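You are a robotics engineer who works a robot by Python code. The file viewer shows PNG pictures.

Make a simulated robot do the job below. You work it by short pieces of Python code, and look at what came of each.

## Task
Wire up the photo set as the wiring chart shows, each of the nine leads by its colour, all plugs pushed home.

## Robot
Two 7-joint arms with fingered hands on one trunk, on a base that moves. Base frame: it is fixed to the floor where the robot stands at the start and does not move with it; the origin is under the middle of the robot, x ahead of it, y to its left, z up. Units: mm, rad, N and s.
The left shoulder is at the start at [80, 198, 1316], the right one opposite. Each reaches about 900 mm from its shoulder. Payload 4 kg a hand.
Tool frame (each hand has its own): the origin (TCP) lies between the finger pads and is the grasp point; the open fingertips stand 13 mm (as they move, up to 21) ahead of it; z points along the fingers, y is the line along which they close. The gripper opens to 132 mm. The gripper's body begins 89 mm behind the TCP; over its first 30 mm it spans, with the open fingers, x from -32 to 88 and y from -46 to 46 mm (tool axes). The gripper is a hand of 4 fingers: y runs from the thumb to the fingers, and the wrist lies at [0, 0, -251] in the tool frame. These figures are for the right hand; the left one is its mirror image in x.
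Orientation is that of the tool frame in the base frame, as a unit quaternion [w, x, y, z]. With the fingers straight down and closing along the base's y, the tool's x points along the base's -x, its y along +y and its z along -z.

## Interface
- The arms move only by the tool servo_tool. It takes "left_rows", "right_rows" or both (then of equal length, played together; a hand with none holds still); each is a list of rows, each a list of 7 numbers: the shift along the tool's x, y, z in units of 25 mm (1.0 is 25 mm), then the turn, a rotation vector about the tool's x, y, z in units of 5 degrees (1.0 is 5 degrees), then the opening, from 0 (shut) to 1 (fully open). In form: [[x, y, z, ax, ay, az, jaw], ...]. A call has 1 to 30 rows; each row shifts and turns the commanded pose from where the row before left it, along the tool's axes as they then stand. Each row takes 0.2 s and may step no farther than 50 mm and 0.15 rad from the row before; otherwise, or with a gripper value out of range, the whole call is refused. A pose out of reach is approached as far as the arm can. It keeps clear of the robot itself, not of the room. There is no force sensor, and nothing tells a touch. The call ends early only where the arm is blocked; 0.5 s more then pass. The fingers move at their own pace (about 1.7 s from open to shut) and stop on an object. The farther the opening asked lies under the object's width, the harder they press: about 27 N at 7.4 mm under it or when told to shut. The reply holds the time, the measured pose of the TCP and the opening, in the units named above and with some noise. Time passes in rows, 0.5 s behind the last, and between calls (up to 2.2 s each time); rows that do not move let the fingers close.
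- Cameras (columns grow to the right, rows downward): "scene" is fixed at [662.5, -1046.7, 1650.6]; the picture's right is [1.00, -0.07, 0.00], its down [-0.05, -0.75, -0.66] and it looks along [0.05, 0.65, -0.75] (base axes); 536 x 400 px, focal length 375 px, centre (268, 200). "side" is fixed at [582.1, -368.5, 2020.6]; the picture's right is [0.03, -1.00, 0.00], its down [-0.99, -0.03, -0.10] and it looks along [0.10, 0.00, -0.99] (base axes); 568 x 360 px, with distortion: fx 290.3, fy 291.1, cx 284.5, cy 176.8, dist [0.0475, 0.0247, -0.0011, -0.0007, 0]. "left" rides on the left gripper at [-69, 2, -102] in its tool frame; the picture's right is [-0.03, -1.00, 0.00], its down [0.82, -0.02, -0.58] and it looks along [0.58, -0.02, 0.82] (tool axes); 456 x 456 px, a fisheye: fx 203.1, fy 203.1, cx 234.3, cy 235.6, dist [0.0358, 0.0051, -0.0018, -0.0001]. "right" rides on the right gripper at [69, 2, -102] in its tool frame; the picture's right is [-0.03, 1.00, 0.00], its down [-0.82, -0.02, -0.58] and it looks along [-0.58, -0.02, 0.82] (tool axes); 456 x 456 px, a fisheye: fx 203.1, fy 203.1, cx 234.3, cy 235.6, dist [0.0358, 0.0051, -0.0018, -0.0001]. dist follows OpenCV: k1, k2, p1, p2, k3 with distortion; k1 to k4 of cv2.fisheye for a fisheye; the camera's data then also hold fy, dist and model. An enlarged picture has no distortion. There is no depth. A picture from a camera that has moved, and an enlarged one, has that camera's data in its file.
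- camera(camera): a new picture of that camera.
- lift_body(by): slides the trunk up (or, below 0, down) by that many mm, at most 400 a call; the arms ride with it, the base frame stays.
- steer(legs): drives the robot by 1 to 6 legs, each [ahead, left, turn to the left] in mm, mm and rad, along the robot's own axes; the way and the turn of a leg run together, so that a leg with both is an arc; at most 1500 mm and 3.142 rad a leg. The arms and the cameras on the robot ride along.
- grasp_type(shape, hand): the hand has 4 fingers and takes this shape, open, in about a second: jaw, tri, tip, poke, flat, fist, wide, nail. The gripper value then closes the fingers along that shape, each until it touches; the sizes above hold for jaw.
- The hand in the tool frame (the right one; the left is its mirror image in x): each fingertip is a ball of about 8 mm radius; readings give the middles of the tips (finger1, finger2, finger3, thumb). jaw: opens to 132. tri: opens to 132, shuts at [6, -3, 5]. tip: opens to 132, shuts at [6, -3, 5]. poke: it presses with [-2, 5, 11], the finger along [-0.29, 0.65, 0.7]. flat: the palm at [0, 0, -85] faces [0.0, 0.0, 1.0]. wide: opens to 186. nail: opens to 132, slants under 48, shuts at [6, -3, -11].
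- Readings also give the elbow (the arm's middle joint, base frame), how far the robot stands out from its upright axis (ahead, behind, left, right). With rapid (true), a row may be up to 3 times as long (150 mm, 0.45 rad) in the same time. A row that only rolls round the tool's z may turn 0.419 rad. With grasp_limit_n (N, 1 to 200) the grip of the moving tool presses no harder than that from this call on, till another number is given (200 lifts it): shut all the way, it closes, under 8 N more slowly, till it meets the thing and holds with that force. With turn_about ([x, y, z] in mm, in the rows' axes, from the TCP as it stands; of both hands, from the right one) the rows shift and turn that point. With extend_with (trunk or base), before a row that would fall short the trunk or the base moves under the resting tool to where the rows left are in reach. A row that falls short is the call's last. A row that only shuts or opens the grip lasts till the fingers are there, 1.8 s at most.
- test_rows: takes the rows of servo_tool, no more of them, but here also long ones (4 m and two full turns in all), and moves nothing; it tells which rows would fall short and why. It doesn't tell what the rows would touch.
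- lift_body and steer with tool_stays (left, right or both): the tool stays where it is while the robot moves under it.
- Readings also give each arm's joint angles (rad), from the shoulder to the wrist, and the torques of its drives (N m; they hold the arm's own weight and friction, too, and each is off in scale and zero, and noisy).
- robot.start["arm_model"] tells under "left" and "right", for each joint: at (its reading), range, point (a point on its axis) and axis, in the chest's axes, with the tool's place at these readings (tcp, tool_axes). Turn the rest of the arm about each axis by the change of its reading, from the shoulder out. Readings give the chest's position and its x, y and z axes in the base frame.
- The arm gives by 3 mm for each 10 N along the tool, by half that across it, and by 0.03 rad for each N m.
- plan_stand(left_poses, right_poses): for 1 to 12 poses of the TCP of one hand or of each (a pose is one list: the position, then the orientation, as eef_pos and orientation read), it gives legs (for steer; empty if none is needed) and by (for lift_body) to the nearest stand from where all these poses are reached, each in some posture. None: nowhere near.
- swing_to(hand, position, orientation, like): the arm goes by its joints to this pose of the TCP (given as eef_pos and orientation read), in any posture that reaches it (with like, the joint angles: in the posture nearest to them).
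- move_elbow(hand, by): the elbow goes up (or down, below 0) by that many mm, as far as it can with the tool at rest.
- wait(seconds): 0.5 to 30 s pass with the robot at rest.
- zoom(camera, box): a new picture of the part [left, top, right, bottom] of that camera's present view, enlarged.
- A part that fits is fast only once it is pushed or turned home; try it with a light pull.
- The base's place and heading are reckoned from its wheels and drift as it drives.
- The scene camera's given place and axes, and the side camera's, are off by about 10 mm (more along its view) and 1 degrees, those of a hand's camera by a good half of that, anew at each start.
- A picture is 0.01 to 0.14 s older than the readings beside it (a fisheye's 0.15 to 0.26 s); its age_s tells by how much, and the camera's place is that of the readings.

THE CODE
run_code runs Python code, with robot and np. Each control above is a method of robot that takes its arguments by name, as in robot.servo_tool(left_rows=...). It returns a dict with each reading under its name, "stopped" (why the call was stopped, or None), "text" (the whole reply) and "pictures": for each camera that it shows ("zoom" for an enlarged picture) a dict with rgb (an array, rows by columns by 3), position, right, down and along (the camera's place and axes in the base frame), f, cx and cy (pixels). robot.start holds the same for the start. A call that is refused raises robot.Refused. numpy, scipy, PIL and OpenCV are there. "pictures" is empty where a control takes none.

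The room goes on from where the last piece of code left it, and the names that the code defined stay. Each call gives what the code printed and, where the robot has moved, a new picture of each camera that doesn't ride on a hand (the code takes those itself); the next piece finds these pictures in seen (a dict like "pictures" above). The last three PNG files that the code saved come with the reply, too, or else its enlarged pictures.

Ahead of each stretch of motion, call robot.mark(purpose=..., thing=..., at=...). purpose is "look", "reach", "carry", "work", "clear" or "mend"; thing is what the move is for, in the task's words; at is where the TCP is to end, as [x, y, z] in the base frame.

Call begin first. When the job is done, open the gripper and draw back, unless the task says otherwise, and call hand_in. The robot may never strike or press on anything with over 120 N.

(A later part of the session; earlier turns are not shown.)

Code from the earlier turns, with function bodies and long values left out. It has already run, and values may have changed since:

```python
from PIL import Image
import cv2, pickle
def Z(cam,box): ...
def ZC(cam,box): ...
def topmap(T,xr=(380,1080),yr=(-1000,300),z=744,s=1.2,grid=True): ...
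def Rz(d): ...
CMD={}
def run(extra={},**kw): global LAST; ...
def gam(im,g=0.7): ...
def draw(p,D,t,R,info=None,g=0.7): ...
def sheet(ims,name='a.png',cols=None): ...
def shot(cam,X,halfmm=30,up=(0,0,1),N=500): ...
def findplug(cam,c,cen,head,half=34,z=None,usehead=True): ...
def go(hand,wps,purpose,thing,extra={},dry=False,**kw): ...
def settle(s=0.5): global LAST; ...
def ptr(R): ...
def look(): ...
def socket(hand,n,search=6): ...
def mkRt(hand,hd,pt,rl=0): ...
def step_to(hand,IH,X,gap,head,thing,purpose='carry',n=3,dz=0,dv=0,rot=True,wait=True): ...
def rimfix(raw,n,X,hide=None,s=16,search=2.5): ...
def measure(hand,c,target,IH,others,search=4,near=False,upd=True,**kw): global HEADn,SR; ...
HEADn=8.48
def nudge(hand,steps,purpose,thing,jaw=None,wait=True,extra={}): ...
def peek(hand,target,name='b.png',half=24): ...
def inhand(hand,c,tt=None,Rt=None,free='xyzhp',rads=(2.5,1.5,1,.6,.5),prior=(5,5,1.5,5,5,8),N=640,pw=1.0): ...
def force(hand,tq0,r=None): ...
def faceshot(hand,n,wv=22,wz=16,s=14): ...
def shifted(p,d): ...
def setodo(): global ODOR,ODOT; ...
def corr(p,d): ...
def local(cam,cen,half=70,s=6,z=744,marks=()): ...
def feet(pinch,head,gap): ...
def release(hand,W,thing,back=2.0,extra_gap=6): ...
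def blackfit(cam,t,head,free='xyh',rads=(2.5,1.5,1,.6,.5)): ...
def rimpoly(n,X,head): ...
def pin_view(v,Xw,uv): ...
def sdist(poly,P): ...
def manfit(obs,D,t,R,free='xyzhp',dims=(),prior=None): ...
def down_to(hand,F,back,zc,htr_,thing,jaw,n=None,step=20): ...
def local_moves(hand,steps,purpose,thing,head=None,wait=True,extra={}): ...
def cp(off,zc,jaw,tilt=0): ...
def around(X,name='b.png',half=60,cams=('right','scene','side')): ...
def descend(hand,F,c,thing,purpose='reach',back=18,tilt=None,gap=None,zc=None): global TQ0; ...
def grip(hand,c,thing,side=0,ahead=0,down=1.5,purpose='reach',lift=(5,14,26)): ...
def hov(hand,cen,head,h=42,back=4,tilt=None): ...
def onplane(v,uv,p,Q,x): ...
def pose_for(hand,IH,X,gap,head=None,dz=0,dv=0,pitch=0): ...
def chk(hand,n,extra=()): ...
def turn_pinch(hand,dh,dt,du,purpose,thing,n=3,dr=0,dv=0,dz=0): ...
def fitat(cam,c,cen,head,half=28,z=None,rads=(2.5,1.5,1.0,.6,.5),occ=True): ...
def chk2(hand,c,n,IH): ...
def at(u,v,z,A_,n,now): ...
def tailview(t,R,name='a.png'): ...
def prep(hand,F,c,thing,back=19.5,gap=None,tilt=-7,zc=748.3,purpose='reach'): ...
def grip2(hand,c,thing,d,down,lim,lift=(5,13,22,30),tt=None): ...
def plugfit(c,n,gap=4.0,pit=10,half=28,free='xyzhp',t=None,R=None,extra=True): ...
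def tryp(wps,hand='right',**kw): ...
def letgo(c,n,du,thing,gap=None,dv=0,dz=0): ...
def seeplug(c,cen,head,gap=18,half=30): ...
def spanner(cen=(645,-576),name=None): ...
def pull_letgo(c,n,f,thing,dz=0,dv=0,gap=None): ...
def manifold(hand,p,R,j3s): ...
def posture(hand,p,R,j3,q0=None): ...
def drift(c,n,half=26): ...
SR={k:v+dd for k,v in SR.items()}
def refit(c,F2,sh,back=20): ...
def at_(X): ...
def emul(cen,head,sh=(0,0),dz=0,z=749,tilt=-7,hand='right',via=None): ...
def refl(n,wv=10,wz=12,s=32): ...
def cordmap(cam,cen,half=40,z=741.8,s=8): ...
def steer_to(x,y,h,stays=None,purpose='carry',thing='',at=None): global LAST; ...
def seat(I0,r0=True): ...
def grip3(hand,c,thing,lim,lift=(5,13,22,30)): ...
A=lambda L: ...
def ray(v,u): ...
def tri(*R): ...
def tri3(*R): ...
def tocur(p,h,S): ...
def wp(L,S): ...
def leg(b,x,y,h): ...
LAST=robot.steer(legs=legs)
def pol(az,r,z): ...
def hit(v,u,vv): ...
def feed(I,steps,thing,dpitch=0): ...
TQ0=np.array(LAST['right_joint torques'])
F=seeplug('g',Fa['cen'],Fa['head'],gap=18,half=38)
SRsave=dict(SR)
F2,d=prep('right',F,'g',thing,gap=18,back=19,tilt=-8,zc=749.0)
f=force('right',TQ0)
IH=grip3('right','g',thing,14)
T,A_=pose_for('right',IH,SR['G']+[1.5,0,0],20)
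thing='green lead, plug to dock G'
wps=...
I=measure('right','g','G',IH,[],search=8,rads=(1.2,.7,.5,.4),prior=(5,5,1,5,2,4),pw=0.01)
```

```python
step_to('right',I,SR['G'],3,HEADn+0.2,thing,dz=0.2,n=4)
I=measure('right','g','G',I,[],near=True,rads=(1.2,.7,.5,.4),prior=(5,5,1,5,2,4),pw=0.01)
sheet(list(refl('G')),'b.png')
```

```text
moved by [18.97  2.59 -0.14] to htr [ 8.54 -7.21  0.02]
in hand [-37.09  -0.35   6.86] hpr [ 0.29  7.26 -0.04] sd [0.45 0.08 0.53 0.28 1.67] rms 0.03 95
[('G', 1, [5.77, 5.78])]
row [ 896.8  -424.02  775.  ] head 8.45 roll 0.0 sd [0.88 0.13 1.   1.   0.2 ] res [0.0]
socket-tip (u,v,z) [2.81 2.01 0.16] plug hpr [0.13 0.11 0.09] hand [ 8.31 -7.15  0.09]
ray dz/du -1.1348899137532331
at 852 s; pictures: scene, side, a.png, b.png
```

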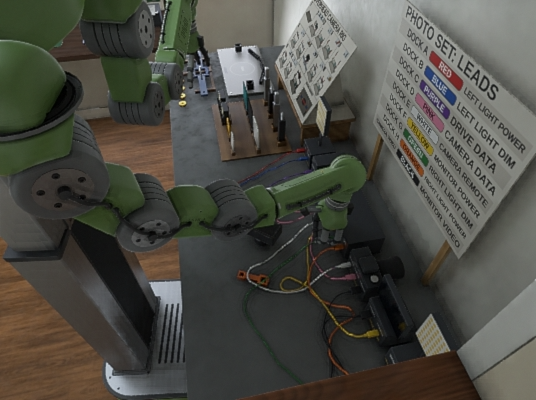

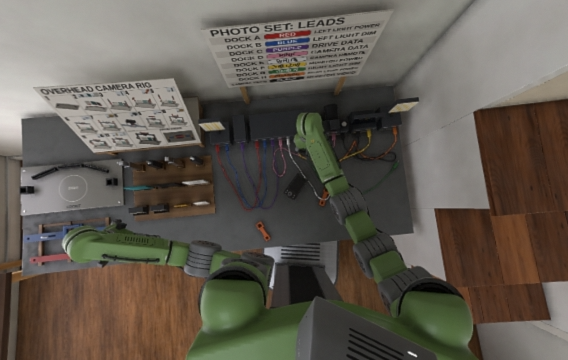

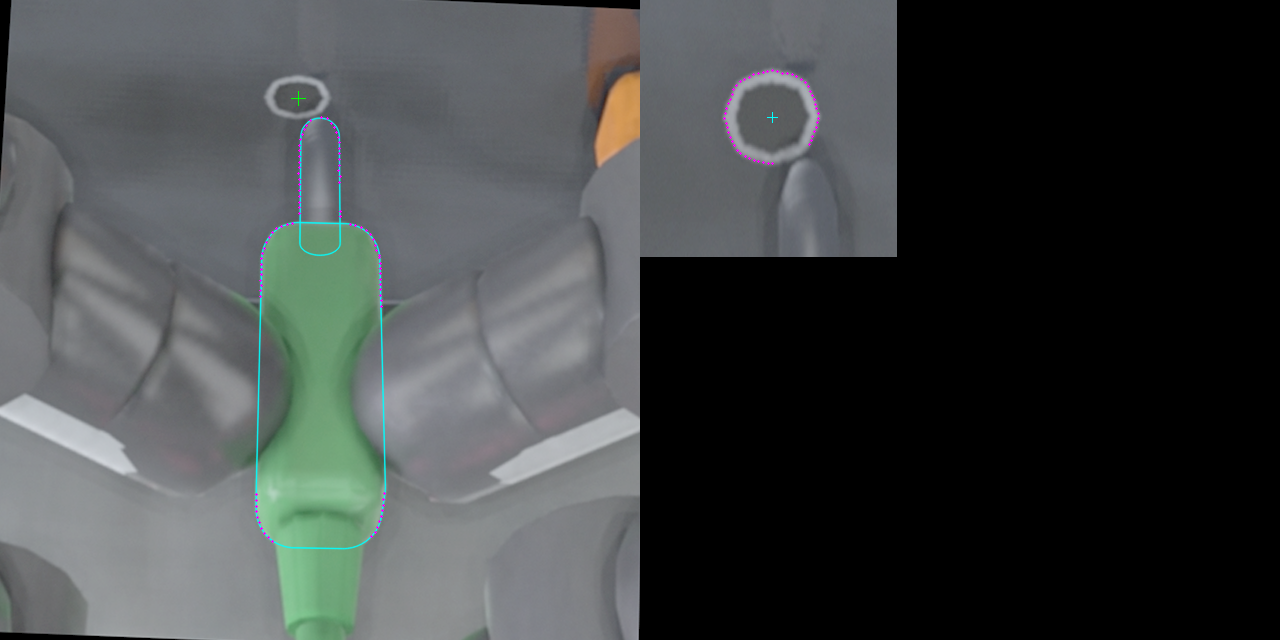

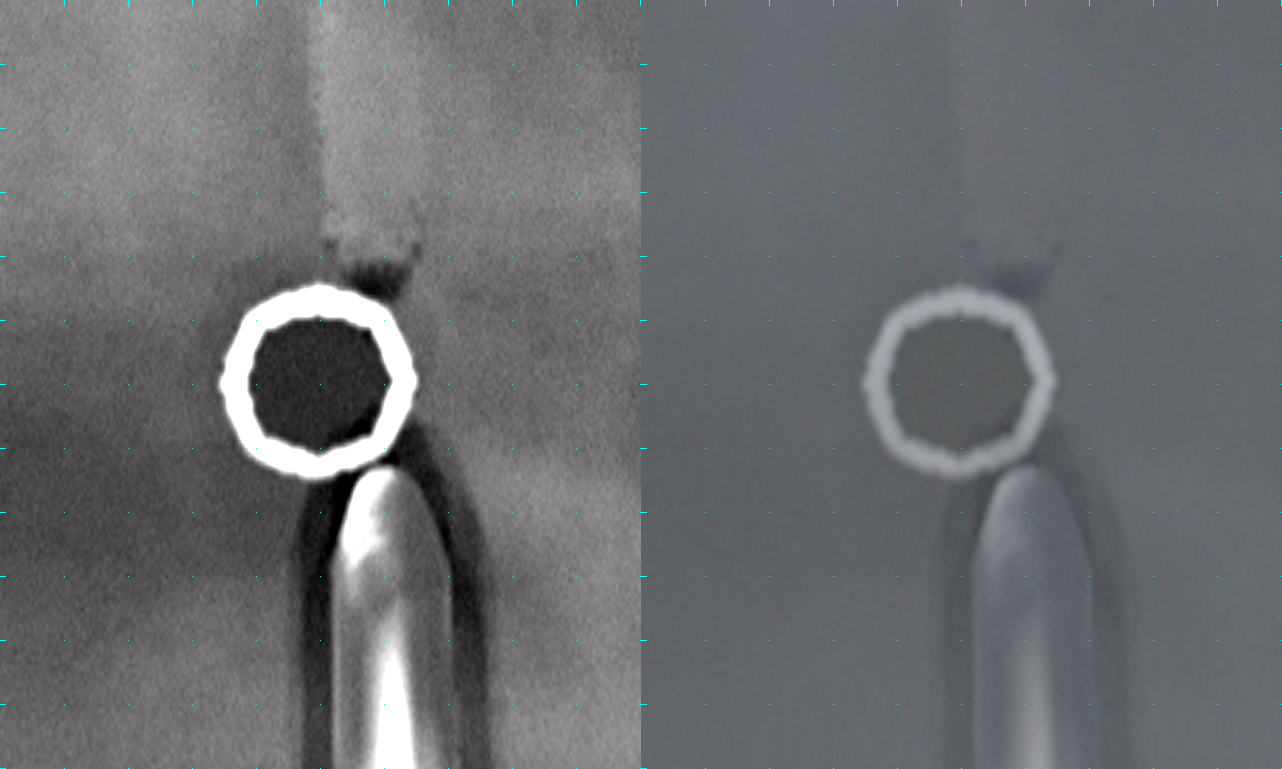

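```python
thing='green lead, plug into dock G'
TQ0=np.array(LAST['right_joint torques'])
feed(I,[(0.4,1.6,0),(1.2,2.0,0),(2.6,2.0,0),(4.8,2.0,0),(7,2.0,0)],thing)
I2=chk2('right','g','G',I)
```

```text
right t 853.8 pos [ 851.8 -430.4  788. ] htr [ 8.27 -7.13 -0.06] cmd-meas [ 0.72  0.74 -1.55] gap 2.3 q [-0.454, 0.524, 0.351, 0.653, 2.512, 2.014, 1.22] chest [318.8, -469.1, 1312.8]
force [ 2.51 -0.06  1.45]
in hand [-36.84  -0.63   7.27] hpr [-0.37  6.38  0.04] sd [0.66 0.08 0.67 0.28 2.55] rms 0.032 91
socket-body [ 9.31 -1.07 -1.6 ] plug hpr [-0.52 -0.74 -0.05]
at 854 s; pictures: scene, side, a.png
```

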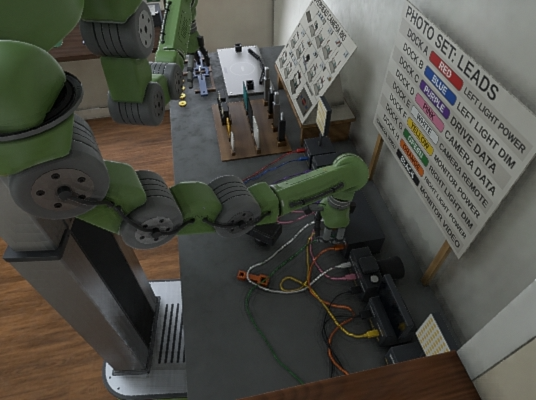

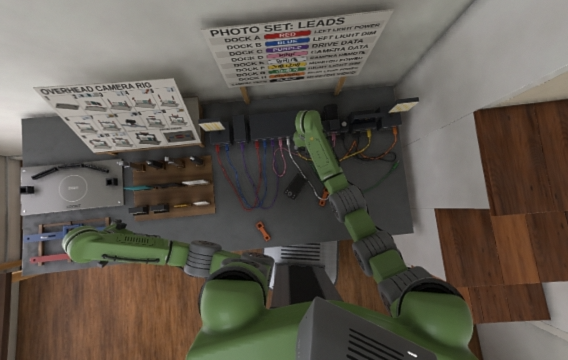

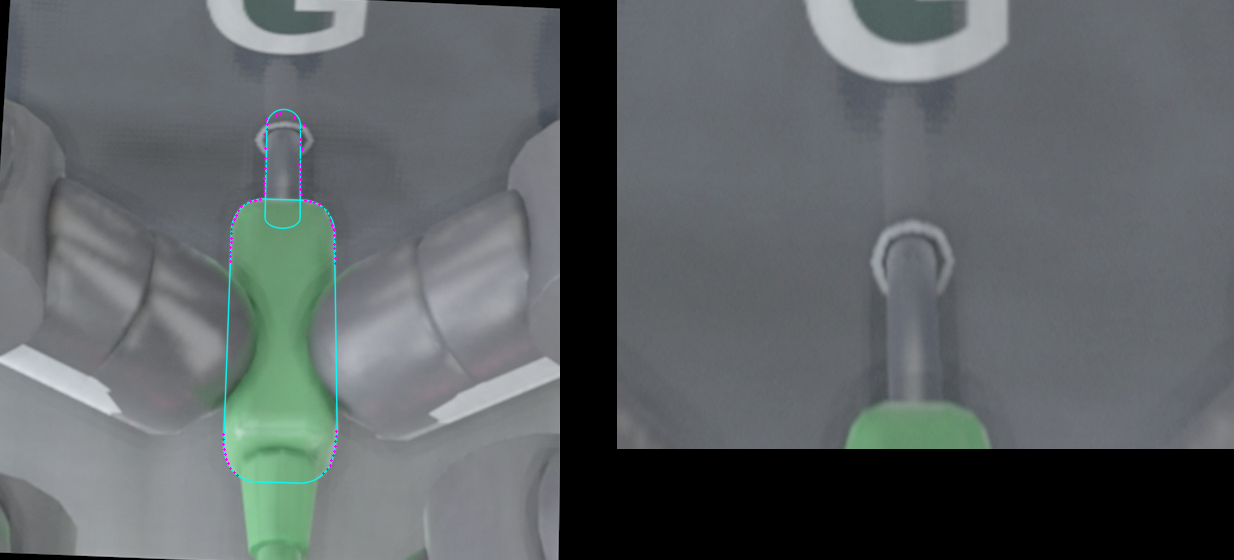

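```python
nudge('right',[(2.5,-0.1,0),(5,-0.2,0),(7.5,-0.2,0.1),(10,-0.2,0.3),(12.5,-0.2,0.5),(14.8,-0.2,0.7),(16.6,-0.2,0.85),(17.9,-0.2,0.95)],'work',thing,extra=dict(grasp_limit_n=19))
I2=chk2('right','g','G',I2)
```

```text
right t 856.2 pos [ 865.3 -427.6  786.9] htr [ 8.28 -7.58  0.09] cmd-meas [4.96 0.38 0.5 ] gap 2.5 q [-0.445, 0.648, 0.255, 0.565, 2.552, 1.943, 1.248] chest [317.5, -470.2, 1314.2]
torq [1.19, 23.51, 16.98, 8.15, -0.85, -2.82, -0.08] tips [[17.5, 5.3, 3.6], [-17.8, 9.5, 4.2], [-17.9, -11.1, 3.6], [17.9, -5.0, 4.0]]
force [15.71  1.11 -2.92]
in hand [-35.46  -0.73   6.85] hpr [ 0.22  6.92 -0.03] sd [0.61 0.09 0.64 0.28 2.59] rms 0.036 64
socket-body [-0.79 -0.54 -1.49] plug hpr [ 0.04 -0.65 -0.07]
at 856 s; pictures: scene, side, a.png
```

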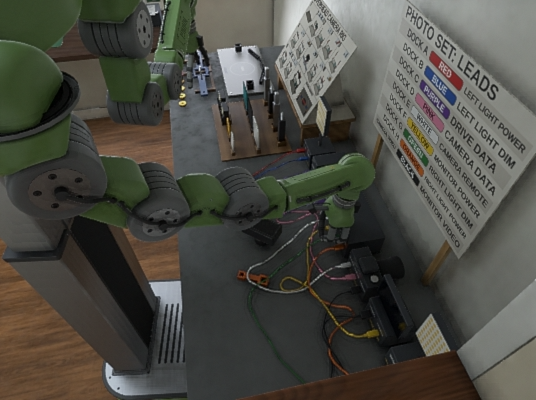

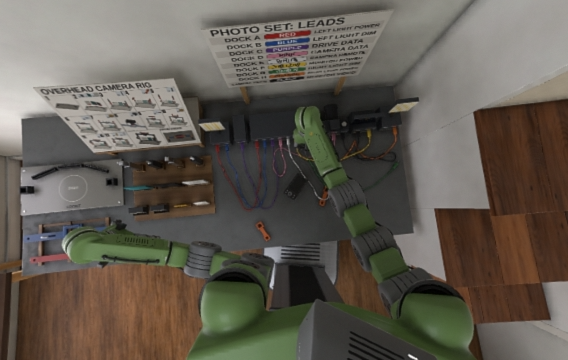

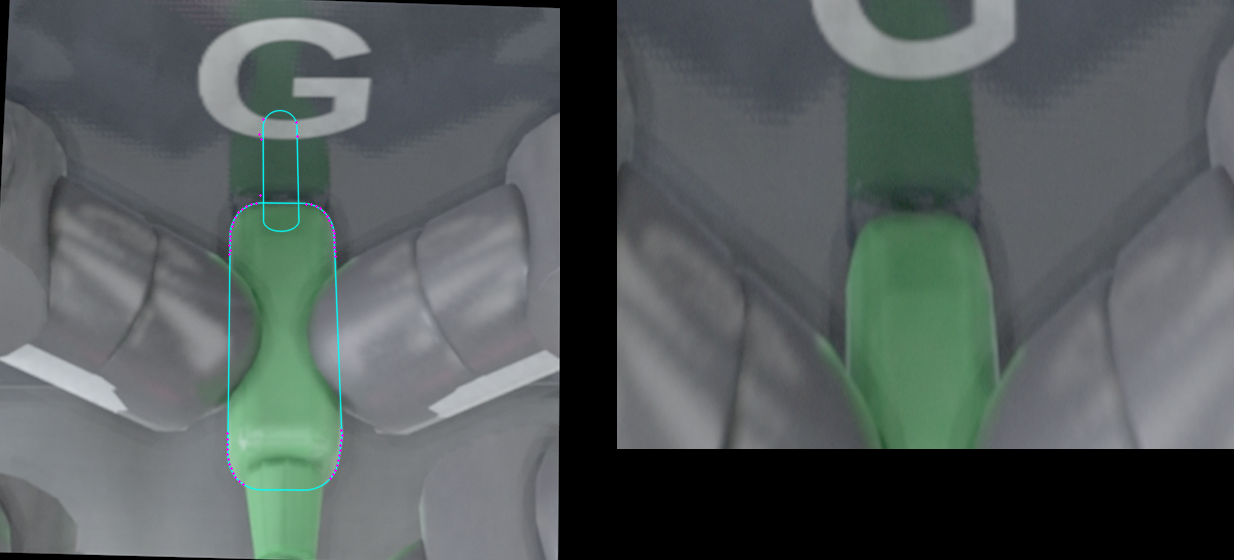

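```python
pull_letgo('g','G',16,'green lead, plug in dock G',dz=-0.6)
T_=[ZC('side',[x0,y0,x0+70,y0+44]) for x0 in (350,) for y0 in (115,150,185)]
Image.fromarray(topmap(T_,(580,990),(-960,-640),743,2.6)).save('b.png')
Fc=findplug('side','g',(790,-838),-34); print(Fc['cen'],Fc['head'],Fc['inf']['rms'])
```

```text
right t 857.5 pos [ 862.5 -428.   789.1] htr [ 8.27 -6.89  0.04] cmd-meas [-2.55 -0.76 -2.3 ] gap 2.5 q [-0.449, 0.585, 0.305, 0.614, 2.531, 1.977, 1.234] chest [321.5, -468.0, 1313.2]
torq [-2.17, 17.34, 11.68, 4.78, 0.58, 1.05, -0.11] tips [[17.5, 5.3, 3.6], [-17.8, 9.5, 4.2], [-17.9, -11.1, 3.6], [17.9, -5.0, 4.0]]
pull [-1.88  1.63  2.35]
right t 859.7 pos [ 863.4 -428.5  788.6] htr [ 8.28 -6.88  0.15] cmd-meas [-2.18 -0.07 -1.8 ] gap 13.6 q [-0.449, 0.588, 0.302, 0.611, 2.532, 1.976, 1.232] chest [320.8, -470.0, 1313.4]
torq [-1.11, 16.7, 10.55, 3.9, 0.2, 0.47, -0.04] tips [[18.1, 14.0, 4.7], [-18.1, 15.5, 5.5], [-17.9, -14.7, 5.2], [17.6, -14.8, 5.7]]
force [ 0.29  0.62 -1.69]
[ 793.9  -839.84  745.  ] -36.7007002316642 0.06642522768892534
at 860 s; pictures: scene, side, a.png, b.png
```

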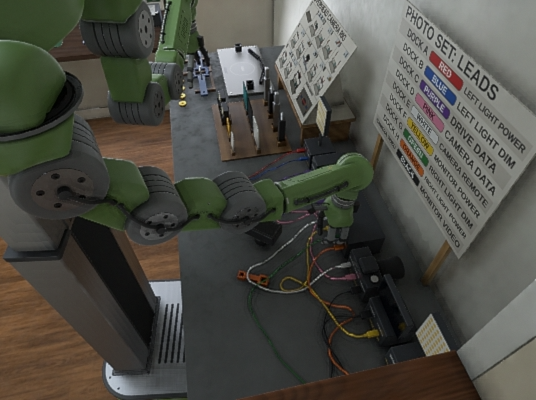

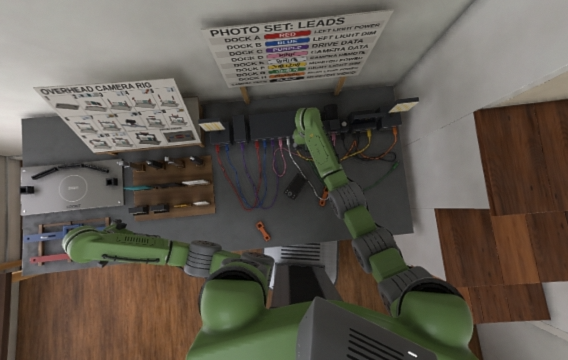

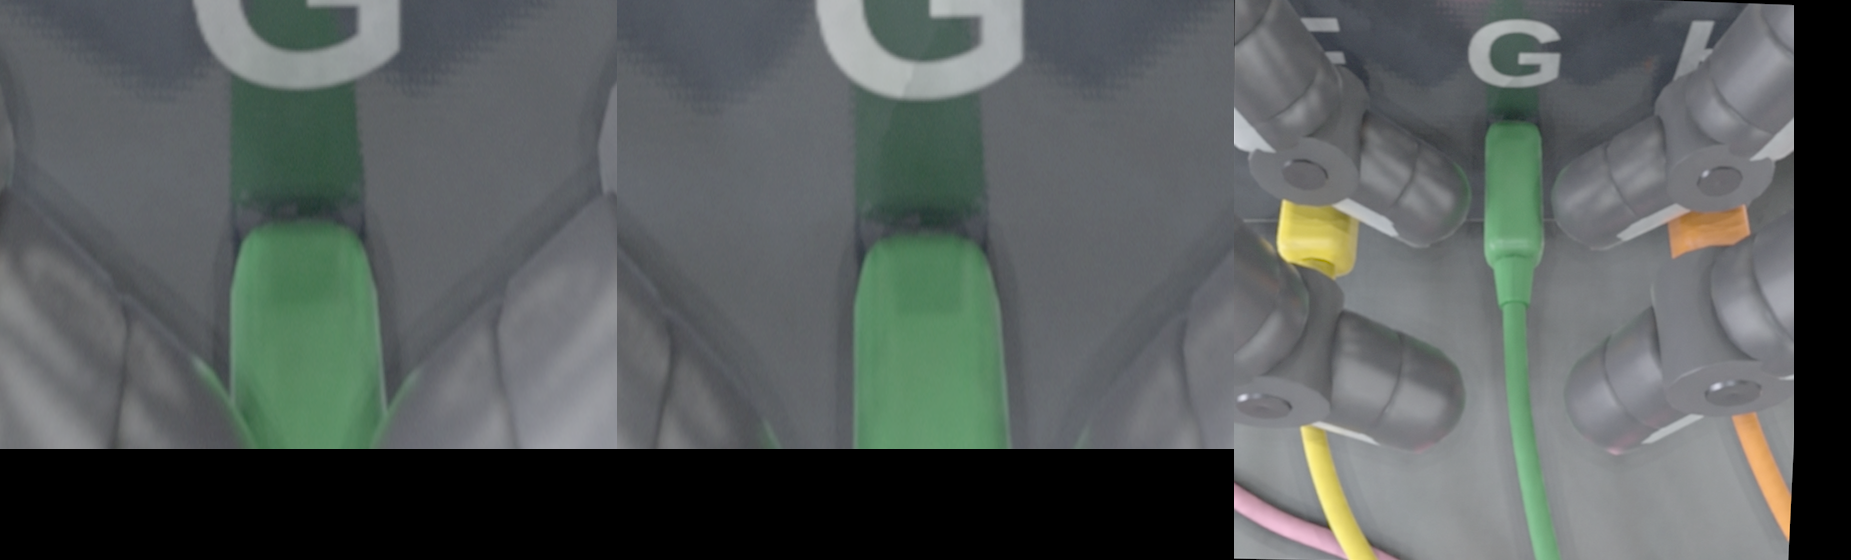

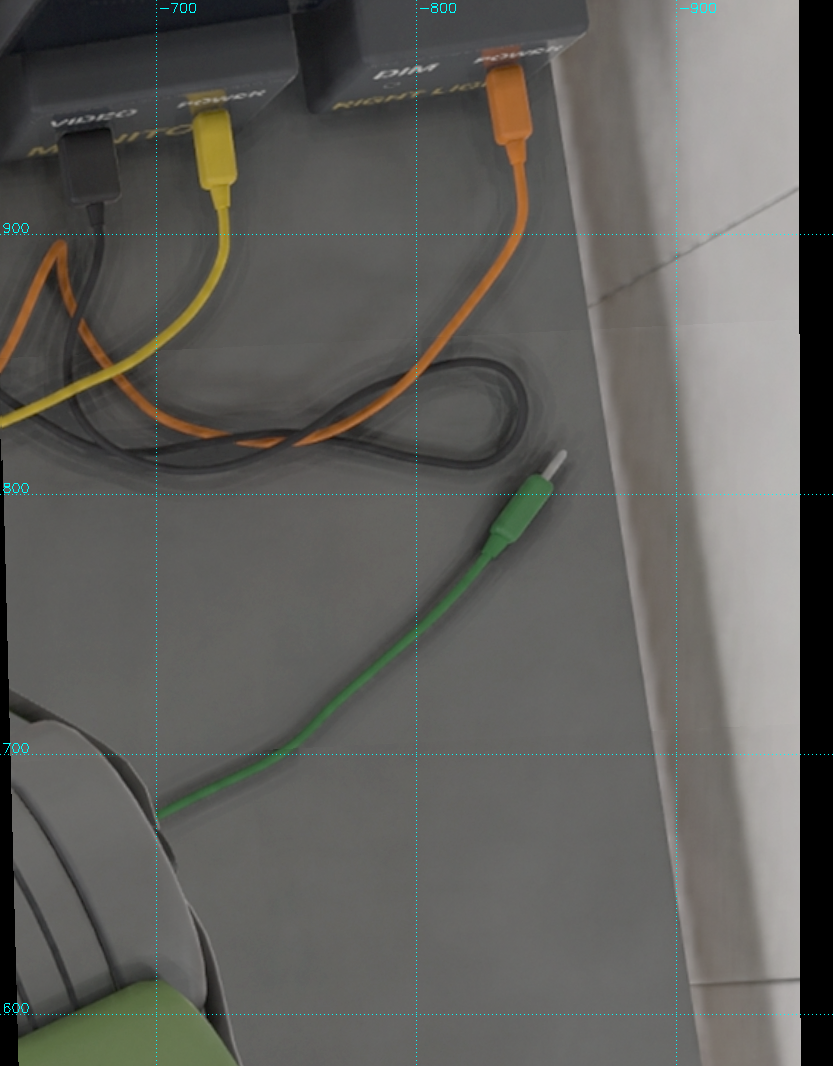

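```python
p,R,j=CMD['right']; M=Rz(HEADn); j2=16.5/132
T,A_=hov('right',Fc['cen']+[7,5,0],Fc['head'],h=42,tilt=-8); print(T,A_)
robot.mark(purpose='clear',thing='green lead, plug in dock G',at=[float(x) for x in p+M@[-4,0,33]])
run(right=[(p+M@[-1,0,14],R,j),(p+M@[-4,0,33],R,j)])
thing='green lead, second plug'
ok=go('right',A([((835,-490,852),(2,-7,0),j2),((800,-660,858),(-20,-8,0),j2),((781,-790,828),(-34,-8,0),j2),(T,A_,j2)]),'reach',thing,step=38); settle()
F=seeplug('g',Fc['cen']+[7,5,0],Fc['head'],gap=16.5,half=34)
sheet([gam(cv2.resize(Z('side',[350,120,470,196])['rgb'],(1136,720)),0.7)],'b.png')
```

```text
[ 783.96 -822.21  797.46] (np.float64(-36.7007002316642), -8, 0)
right t 863.9 pos [ 784.7 -823.6  798.3] htr [-36.68  -7.8    0.19] cmd-meas [-0.74  1.39 -0.84] gap 15.8 q [0.415, 0.014, 0.712, 0.969, 2.334, 2.306, 0.969] chest [319.0, -470.0, 1315.5]
[ 799.78 -833.96  745.  ] -35.83408081059167 0.0562022363911819
at 864 s; pictures: scene, side, a.png, b.png
```

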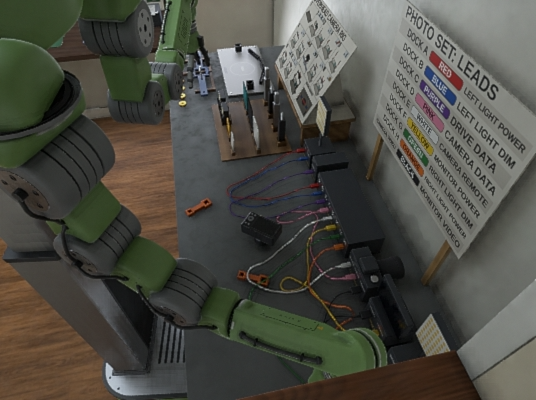

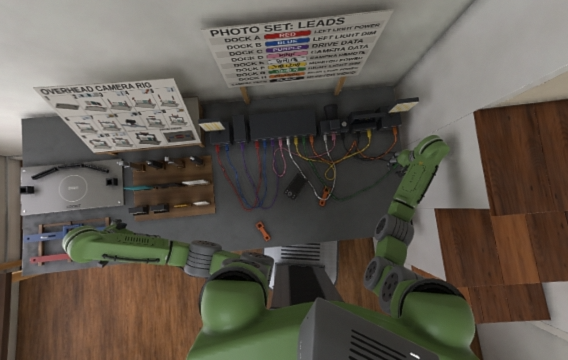

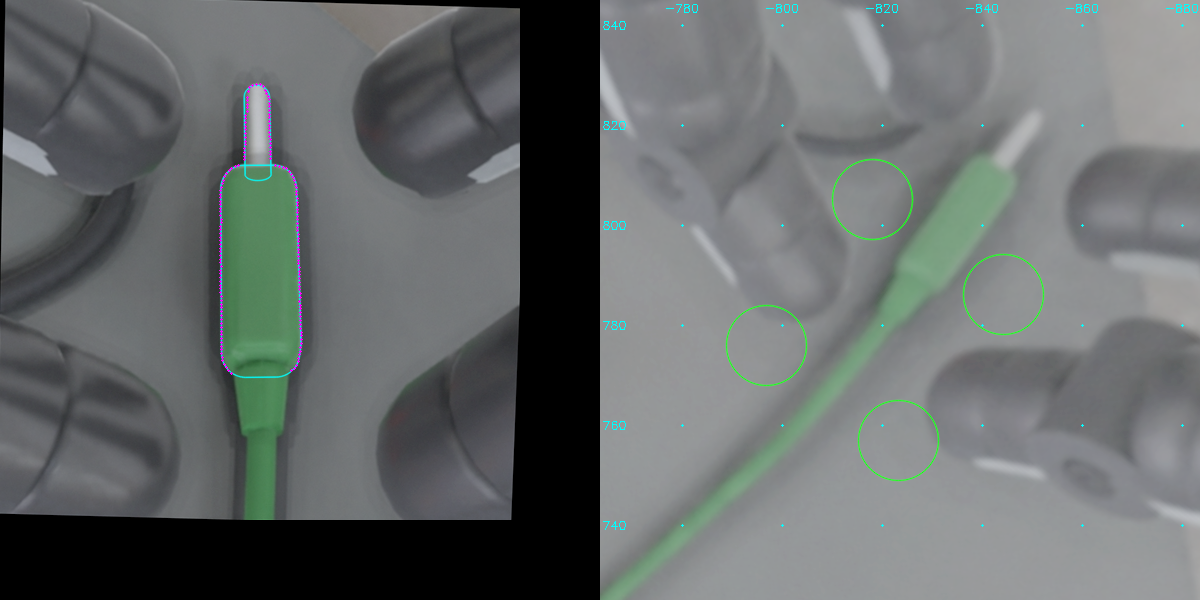

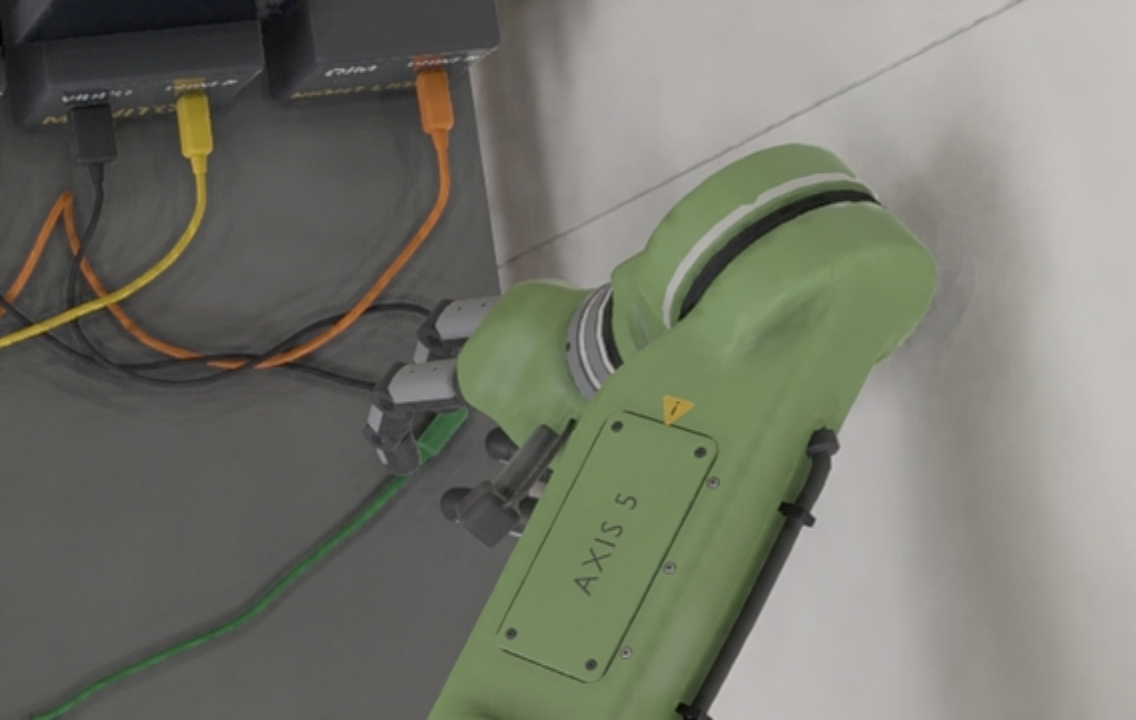

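```python
F2,d=prep('right',F,'g',thing,gap=16.5,back=19.3,tilt=-7.5,zc=749.0)
```

```text
right t 865.8 pos [ 784.7 -822.7  756.8] htr [-35.95  -7.29   0.17] cmd-meas [-1.86  1.42 -2.36] gap 16.0 q [0.412, 0.063, 0.576, 0.956, 2.443, 2.126, 1.068] chest [318.2, -469.4, 1315.5]
force [-0.11 -1.27 -6.34]
to go (ahead,left,up) [ 0.41 -1.67 -5.43] head 0.09202879134558373 [[18.6, 16.2, 4.9], [-17.9, 16.1, 5.2], [-17.8, -16.0, 5.2], [17.7, -16.1, 5.2]]
at 866 s; pictures: scene, side, a.png
```

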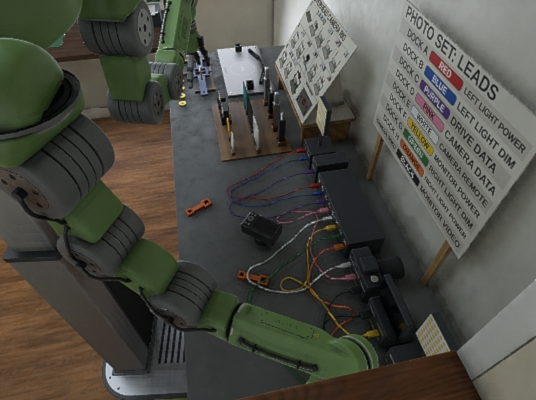

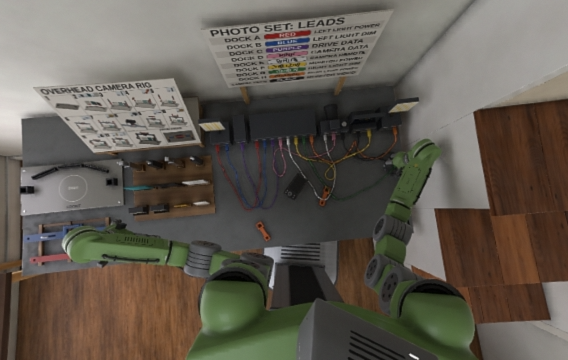

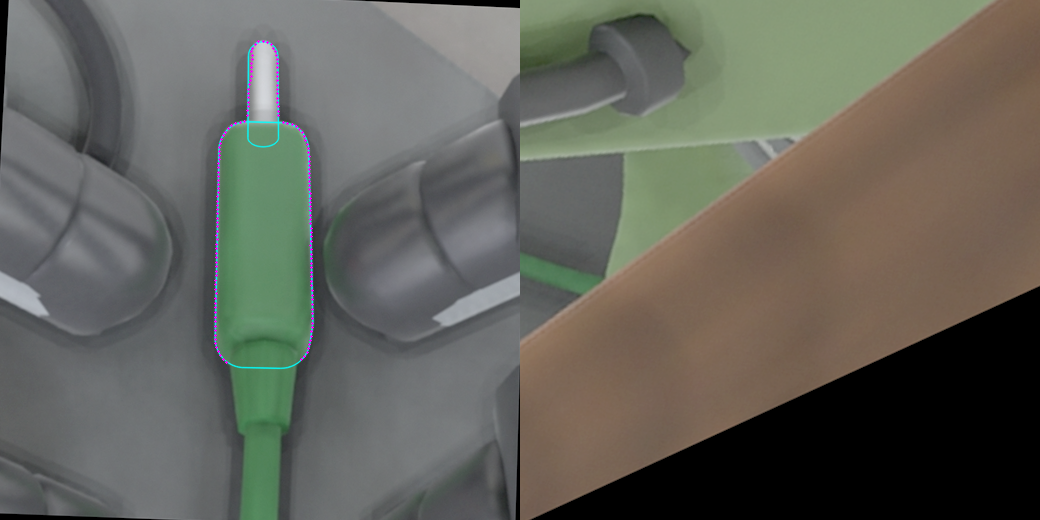

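```python
local_moves('right',[(0,-1.3,-1.7)],'reach',thing); f=force('right',TQ0); print('force',f)
if f[2]>-9:
    local_moves('right',[(0,0,-min(2.0,(11+f[2])/3.0))],'reach',thing); print('force',force('right',TQ0))
IH=grip3('right','g',thing,14)
sheet([draw(IH['v'],IH['D'],IH['t'],IH['R'],IH['inf'],0.6),gam(shot('side',IH['t'],70,(1,0,0),N=640)['rgb'],0.6)],'a.png')
print(SR['r_dim'],SR['G'])
```

```text
right t 867.3 pos [ 785.  -823.   756.8] htr [-35.8   -7.07   0.25] cmd-meas [-2.93  0.67 -4.06] gap 15.9 q [0.414, 0.063, 0.574, 0.956, 2.447, 2.122, 1.066] chest [318.5, -468.6, 1315.5]
force [-0.44 -3.21 -9.47]
right t 868.5 pos [ 784.7 -823.6  756.3] htr [-35.95  -7.04   0.13] cmd-meas [-2.63  1.27 -3.56] gap 2.8 q [0.412, 0.065, 0.572, 0.956, 2.443, 2.121, 1.07] chest [319.2, -469.7, 1315.3]
force [ 0.47  0.13 -7.61] [[17.9, 4.8, 3.7], [-18.4, 10.4, 3.6], [-17.8, -10.5, 3.4], [17.7, -6.8, 4.1]]
right t 870.3 pos [ 781.2 -823.7  781.9] htr [-35.96  -7.62   0.06] cmd-meas [0.87 1.37 0.84] gap 3.1 q [0.417, 0.019, 0.661, 0.983, 2.368, 2.244, 0.99] chest [320.1, -469.6, 1315.8]
[[17.9, 4.8, 3.7], [-18.5, 10.2, 5.3], [-18.5, -9.8, 4.3], [17.7, -6.8, 4.1]]
in hand [-37.53  -0.63   7.89] hpr [-1.    6.78  0.12] sd [0.47 0.05 0.61 0.19 1.  ] rms 0.094 96
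axis at pinch (tool) [-18.67  -0.3   10.13]
[ 948.89 -774.64  775.  ] [ 896.8  -424.02  775.  ]
at 870 s; pictures: scene, side, a.png
```

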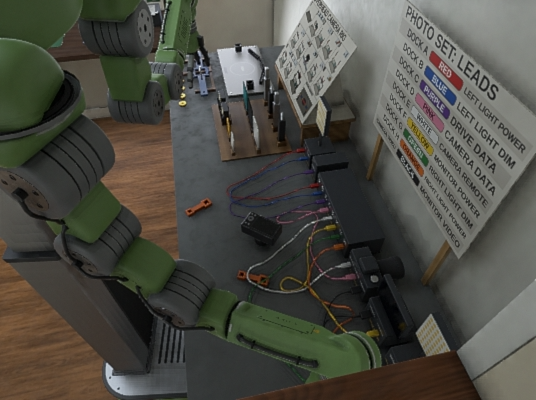

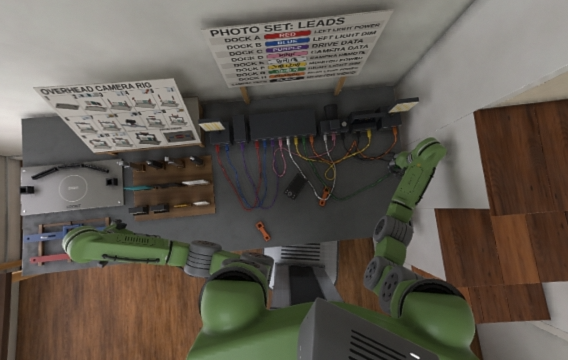

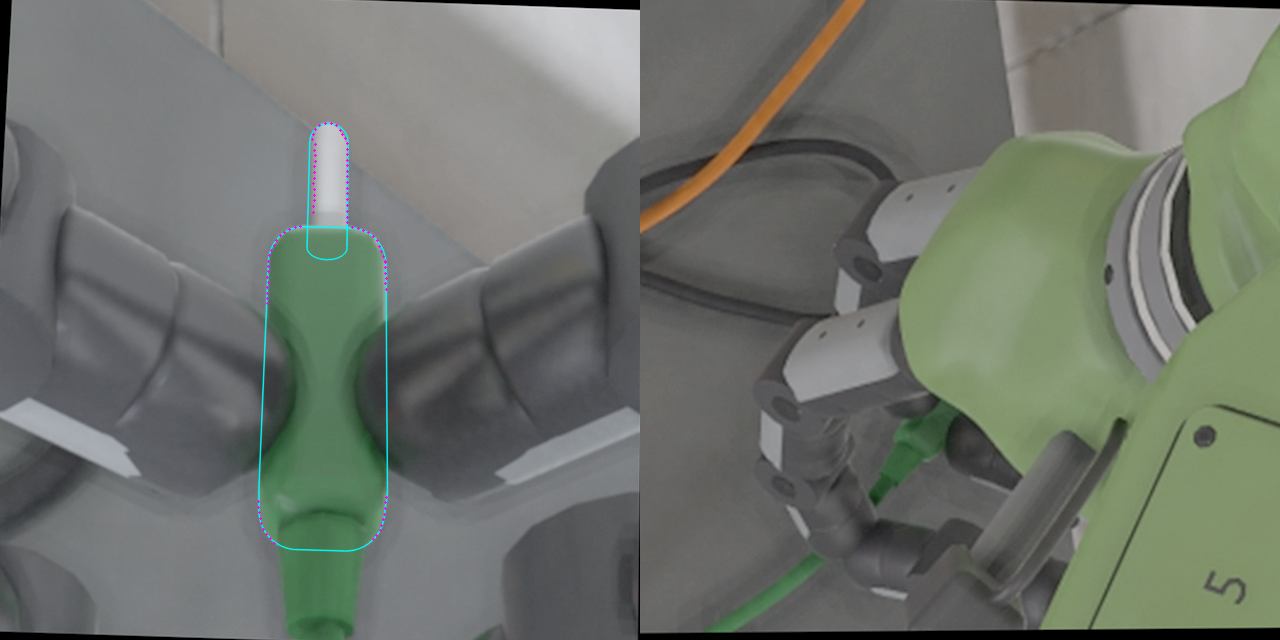

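```python
thing='green lead, plug to right light DIM'
SR['r_dim']=np.array([951.5,-776.,775.])
T,A_=pose_for('right',IH,SR['r_dim'],21,head=HEADn+0.4); print(T,A_)
wps=A([((800,-808,803),(-22,-7.3,0),0),((845,-793,803),(2,-7,0),0),(T+[-8,-1,5],A_,0),(T,A_,0)])
ok=go('right',wps,'carry',thing,step=24,astep=7); settle(); print(LAST['right_fingertips'])
SRG=SR['G'].copy()
I=measure('right','g','r_dim',IH,[],search=8,rads=(1.2,.7,.5,.4),prior=(5,5,1,5,2,4),pw=0.01)
dv=SR['r_dim']-SRG; dv0=SRsave['r_dim']-SRsave['G']; print('row turned by',np.degrees(np.arctan2(dv[1],dv[0])-np.arctan2(dv0[1],dv0[0])))
```

```text
[ 881.4  -786.91  787.27] [ 9.84 -6.78 -0.  ]
right t 872.4 pos [ 881.9 -787.8  786.1] htr [ 9.88 -6.79  0.01] cmd-meas [-0.5   0.89  1.17] gap 3.1 q [0.232, 0.401, 0.482, 0.66, 2.421, 2.026, 0.499] chest [320.5, -470.6, 1315.9]
[[17.9, 4.8, 3.7], [-18.5, 10.2, 5.3], [-18.5, -9.8, 4.3], [17.7, -6.8, 4.1]]
in hand [-37.54  -0.61   7.79] hpr [-1.03  6.93  0.13] sd [0.47 0.08 0.54 0.29 1.67] rms 0.03 97
[('r_dim', 0.95, [5.73, 5.69])]
row [ 955.1  -773.3   775.01] head 8.45 roll 0.0 sd [1.07 0.18 1.   1.   0.2 ] res [0.0]
socket-tip (u,v,z) [25.49  3.27 -0.66] plug hpr [ 0.28  0.36 -0.09] hand [ 9.74 -6.57 -0.1 ]
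row turned by 1.025679471177116
at 873 s; pictures: scene, side, a.png
```

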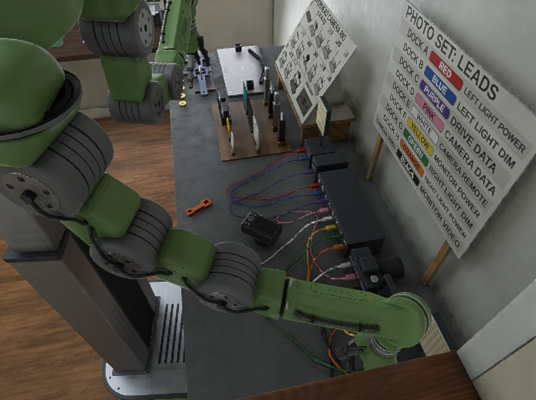

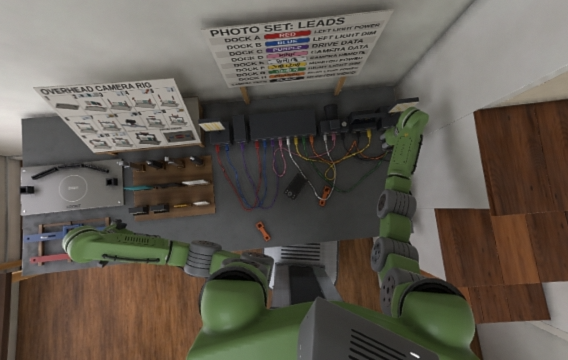

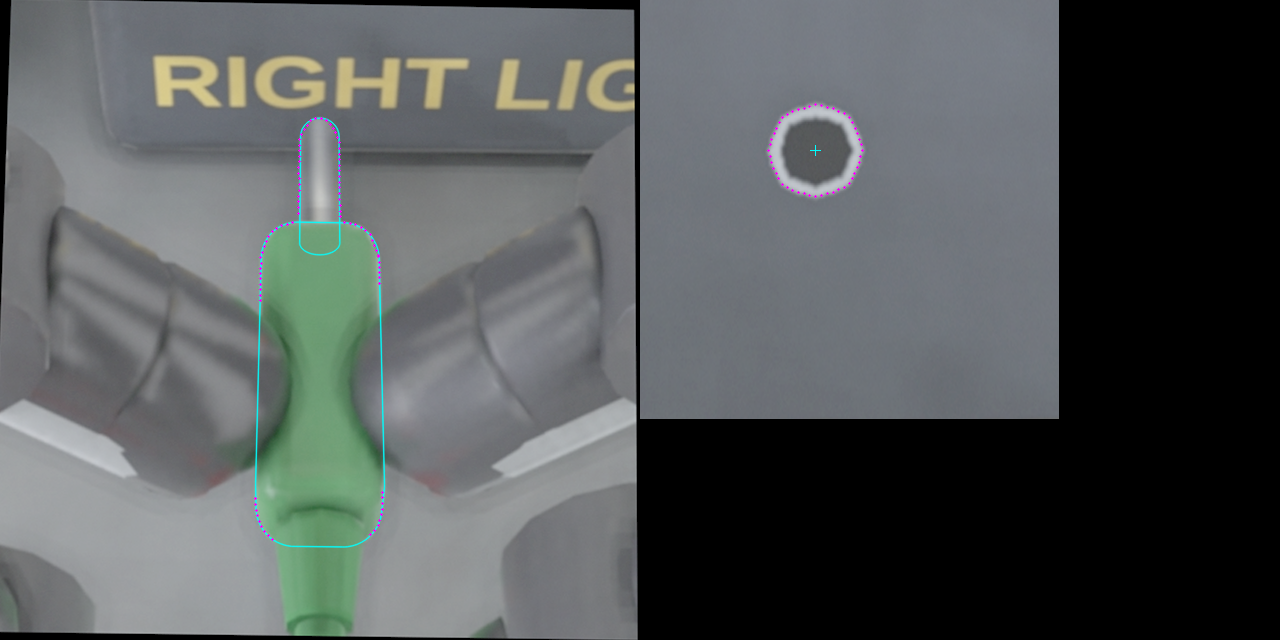

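```python
HEADn=9.2
step_to('right',I,SR['r_dim'],3.3,HEADn,thing,dz=0.3,n=4)
I=measure('right','g','r_dim',I,[],near=True,rads=(1.2,.7,.5,.4),prior=(5,5,1,5,2,4),pw=0.01)
sheet(list(refl('r_dim')),'b.png')
```

```text
moved by [21.62  6.04 -0.04] to htr [10.32 -7.14  0.1 ]
in hand [-37.35  -0.56   7.61] hpr [-0.9   6.84  0.11] sd [0.47 0.09 0.55 0.3  1.67] rms 0.04 95
[('r_dim', 1, [5.84, 5.83])]
row [ 955.41 -772.96  775.  ] head 8.45 roll 0.0 sd [0.87 0.14 1.   1.   0.2 ] res [0.0]
socket-tip (u,v,z) [ 3.81  0.5  -1.27] plug hpr [ 0.95 -0.15  0.07] hand [10.31 -6.99  0.07]
ray dz/du -1.1369035574796051
at 875 s; pictures: scene, side, a.png, b.png
```

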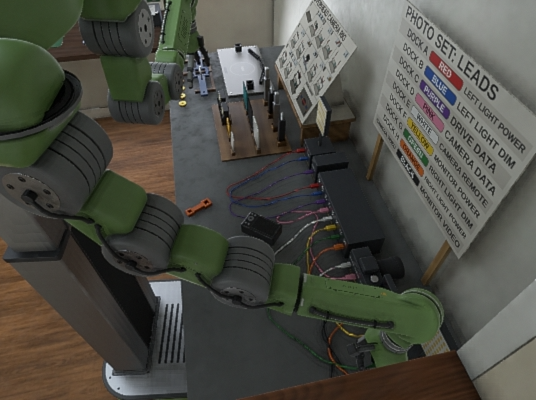

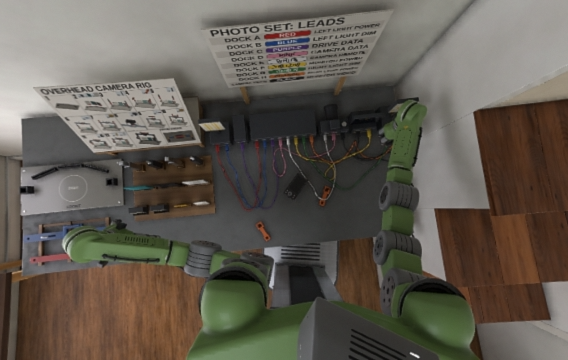

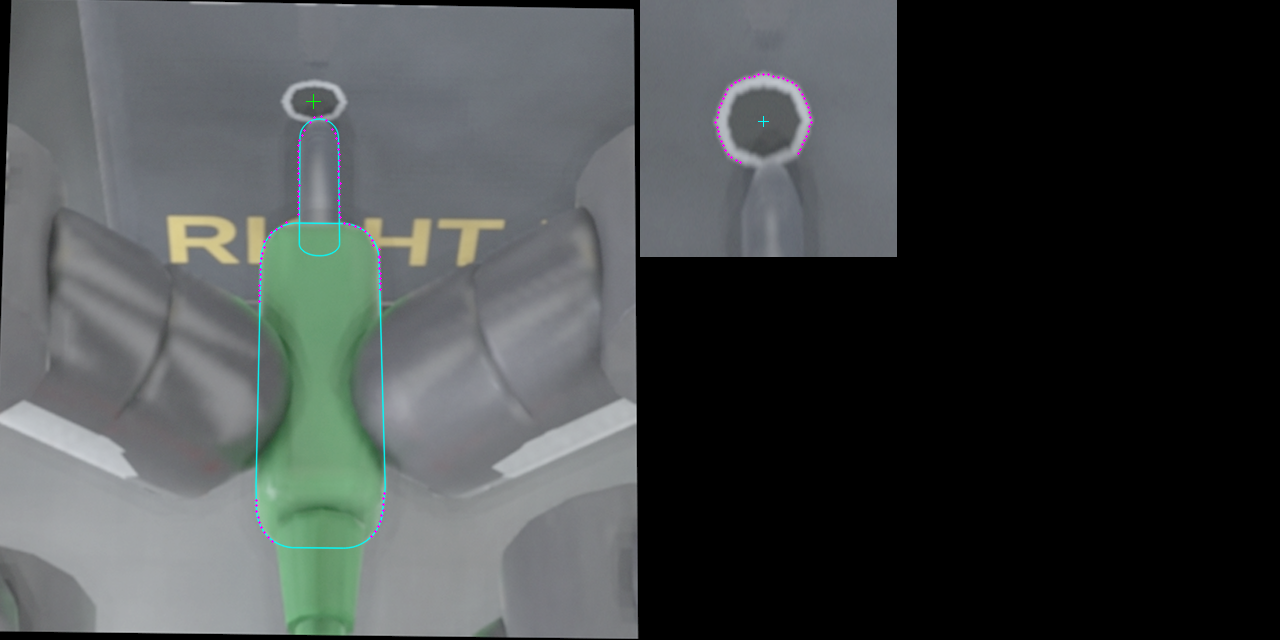

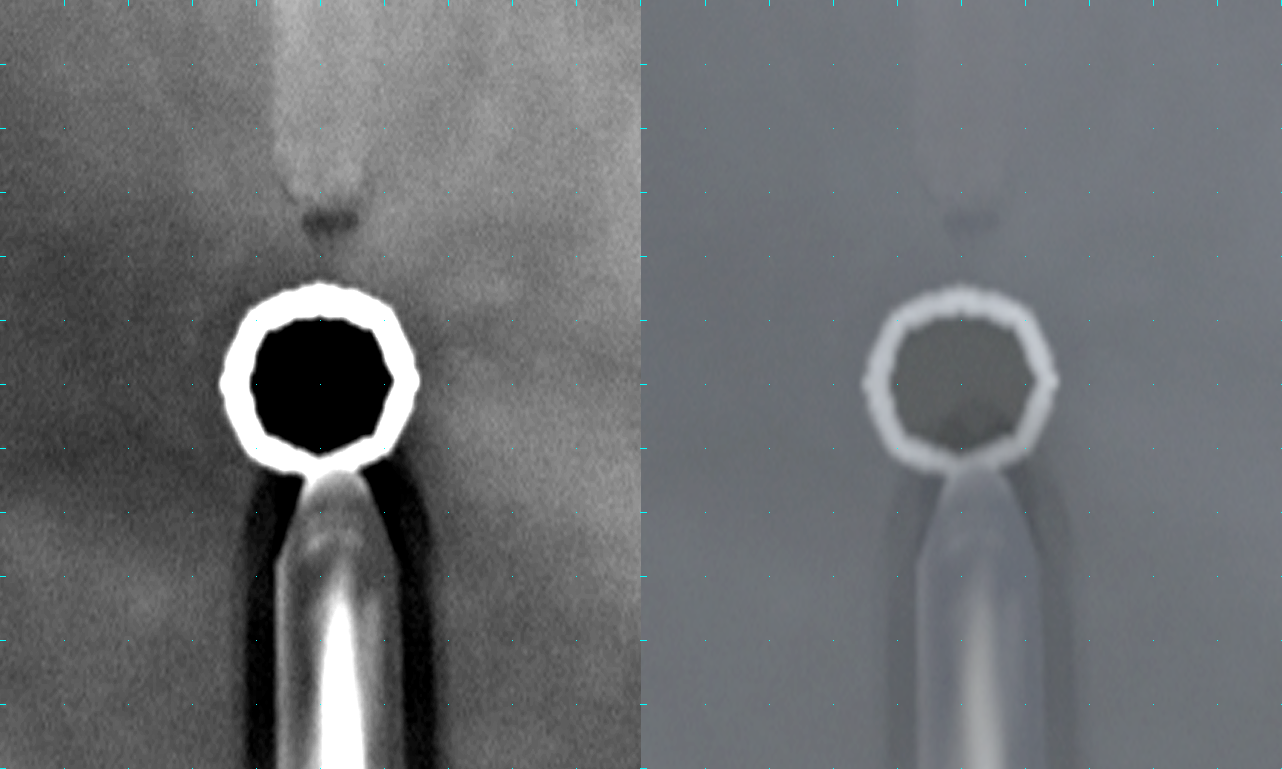

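```python
thing='green lead, plug into right light DIM'; HEADn=9.2
TQ0=np.array(LAST['right_joint torques'])
feed(I,[(1.2,0.4,-0.7),(3,0.4,-0.75),(5.3,0.4,-0.75),(7.7,0.4,-0.7)],thing,dpitch=0.9)
I2=chk2('right','g','r_dim',I)
```

```text
right t 876.3 pos [ 909.1 -779.7  787.3] htr [10.11 -6.1  -0.04] cmd-meas [ 1.27  0.42 -1.56] gap 3.1 q [0.206, 0.567, 0.347, 0.569, 2.48, 1.925, 0.574] chest [319.6, -470.1, 1316.4]
force [1.99 1.06 0.65]
in hand [-37.01  -1.51   7.73] hpr [-3.33  6.19  0.37] sd [0.71 0.09 0.71 0.29 2.71] rms 0.044 88
socket-body [ 9.96 -0.95 -0.57] plug hpr [-2.3   0.05 -0.09]
at 876 s; pictures: scene, side, a.png
```

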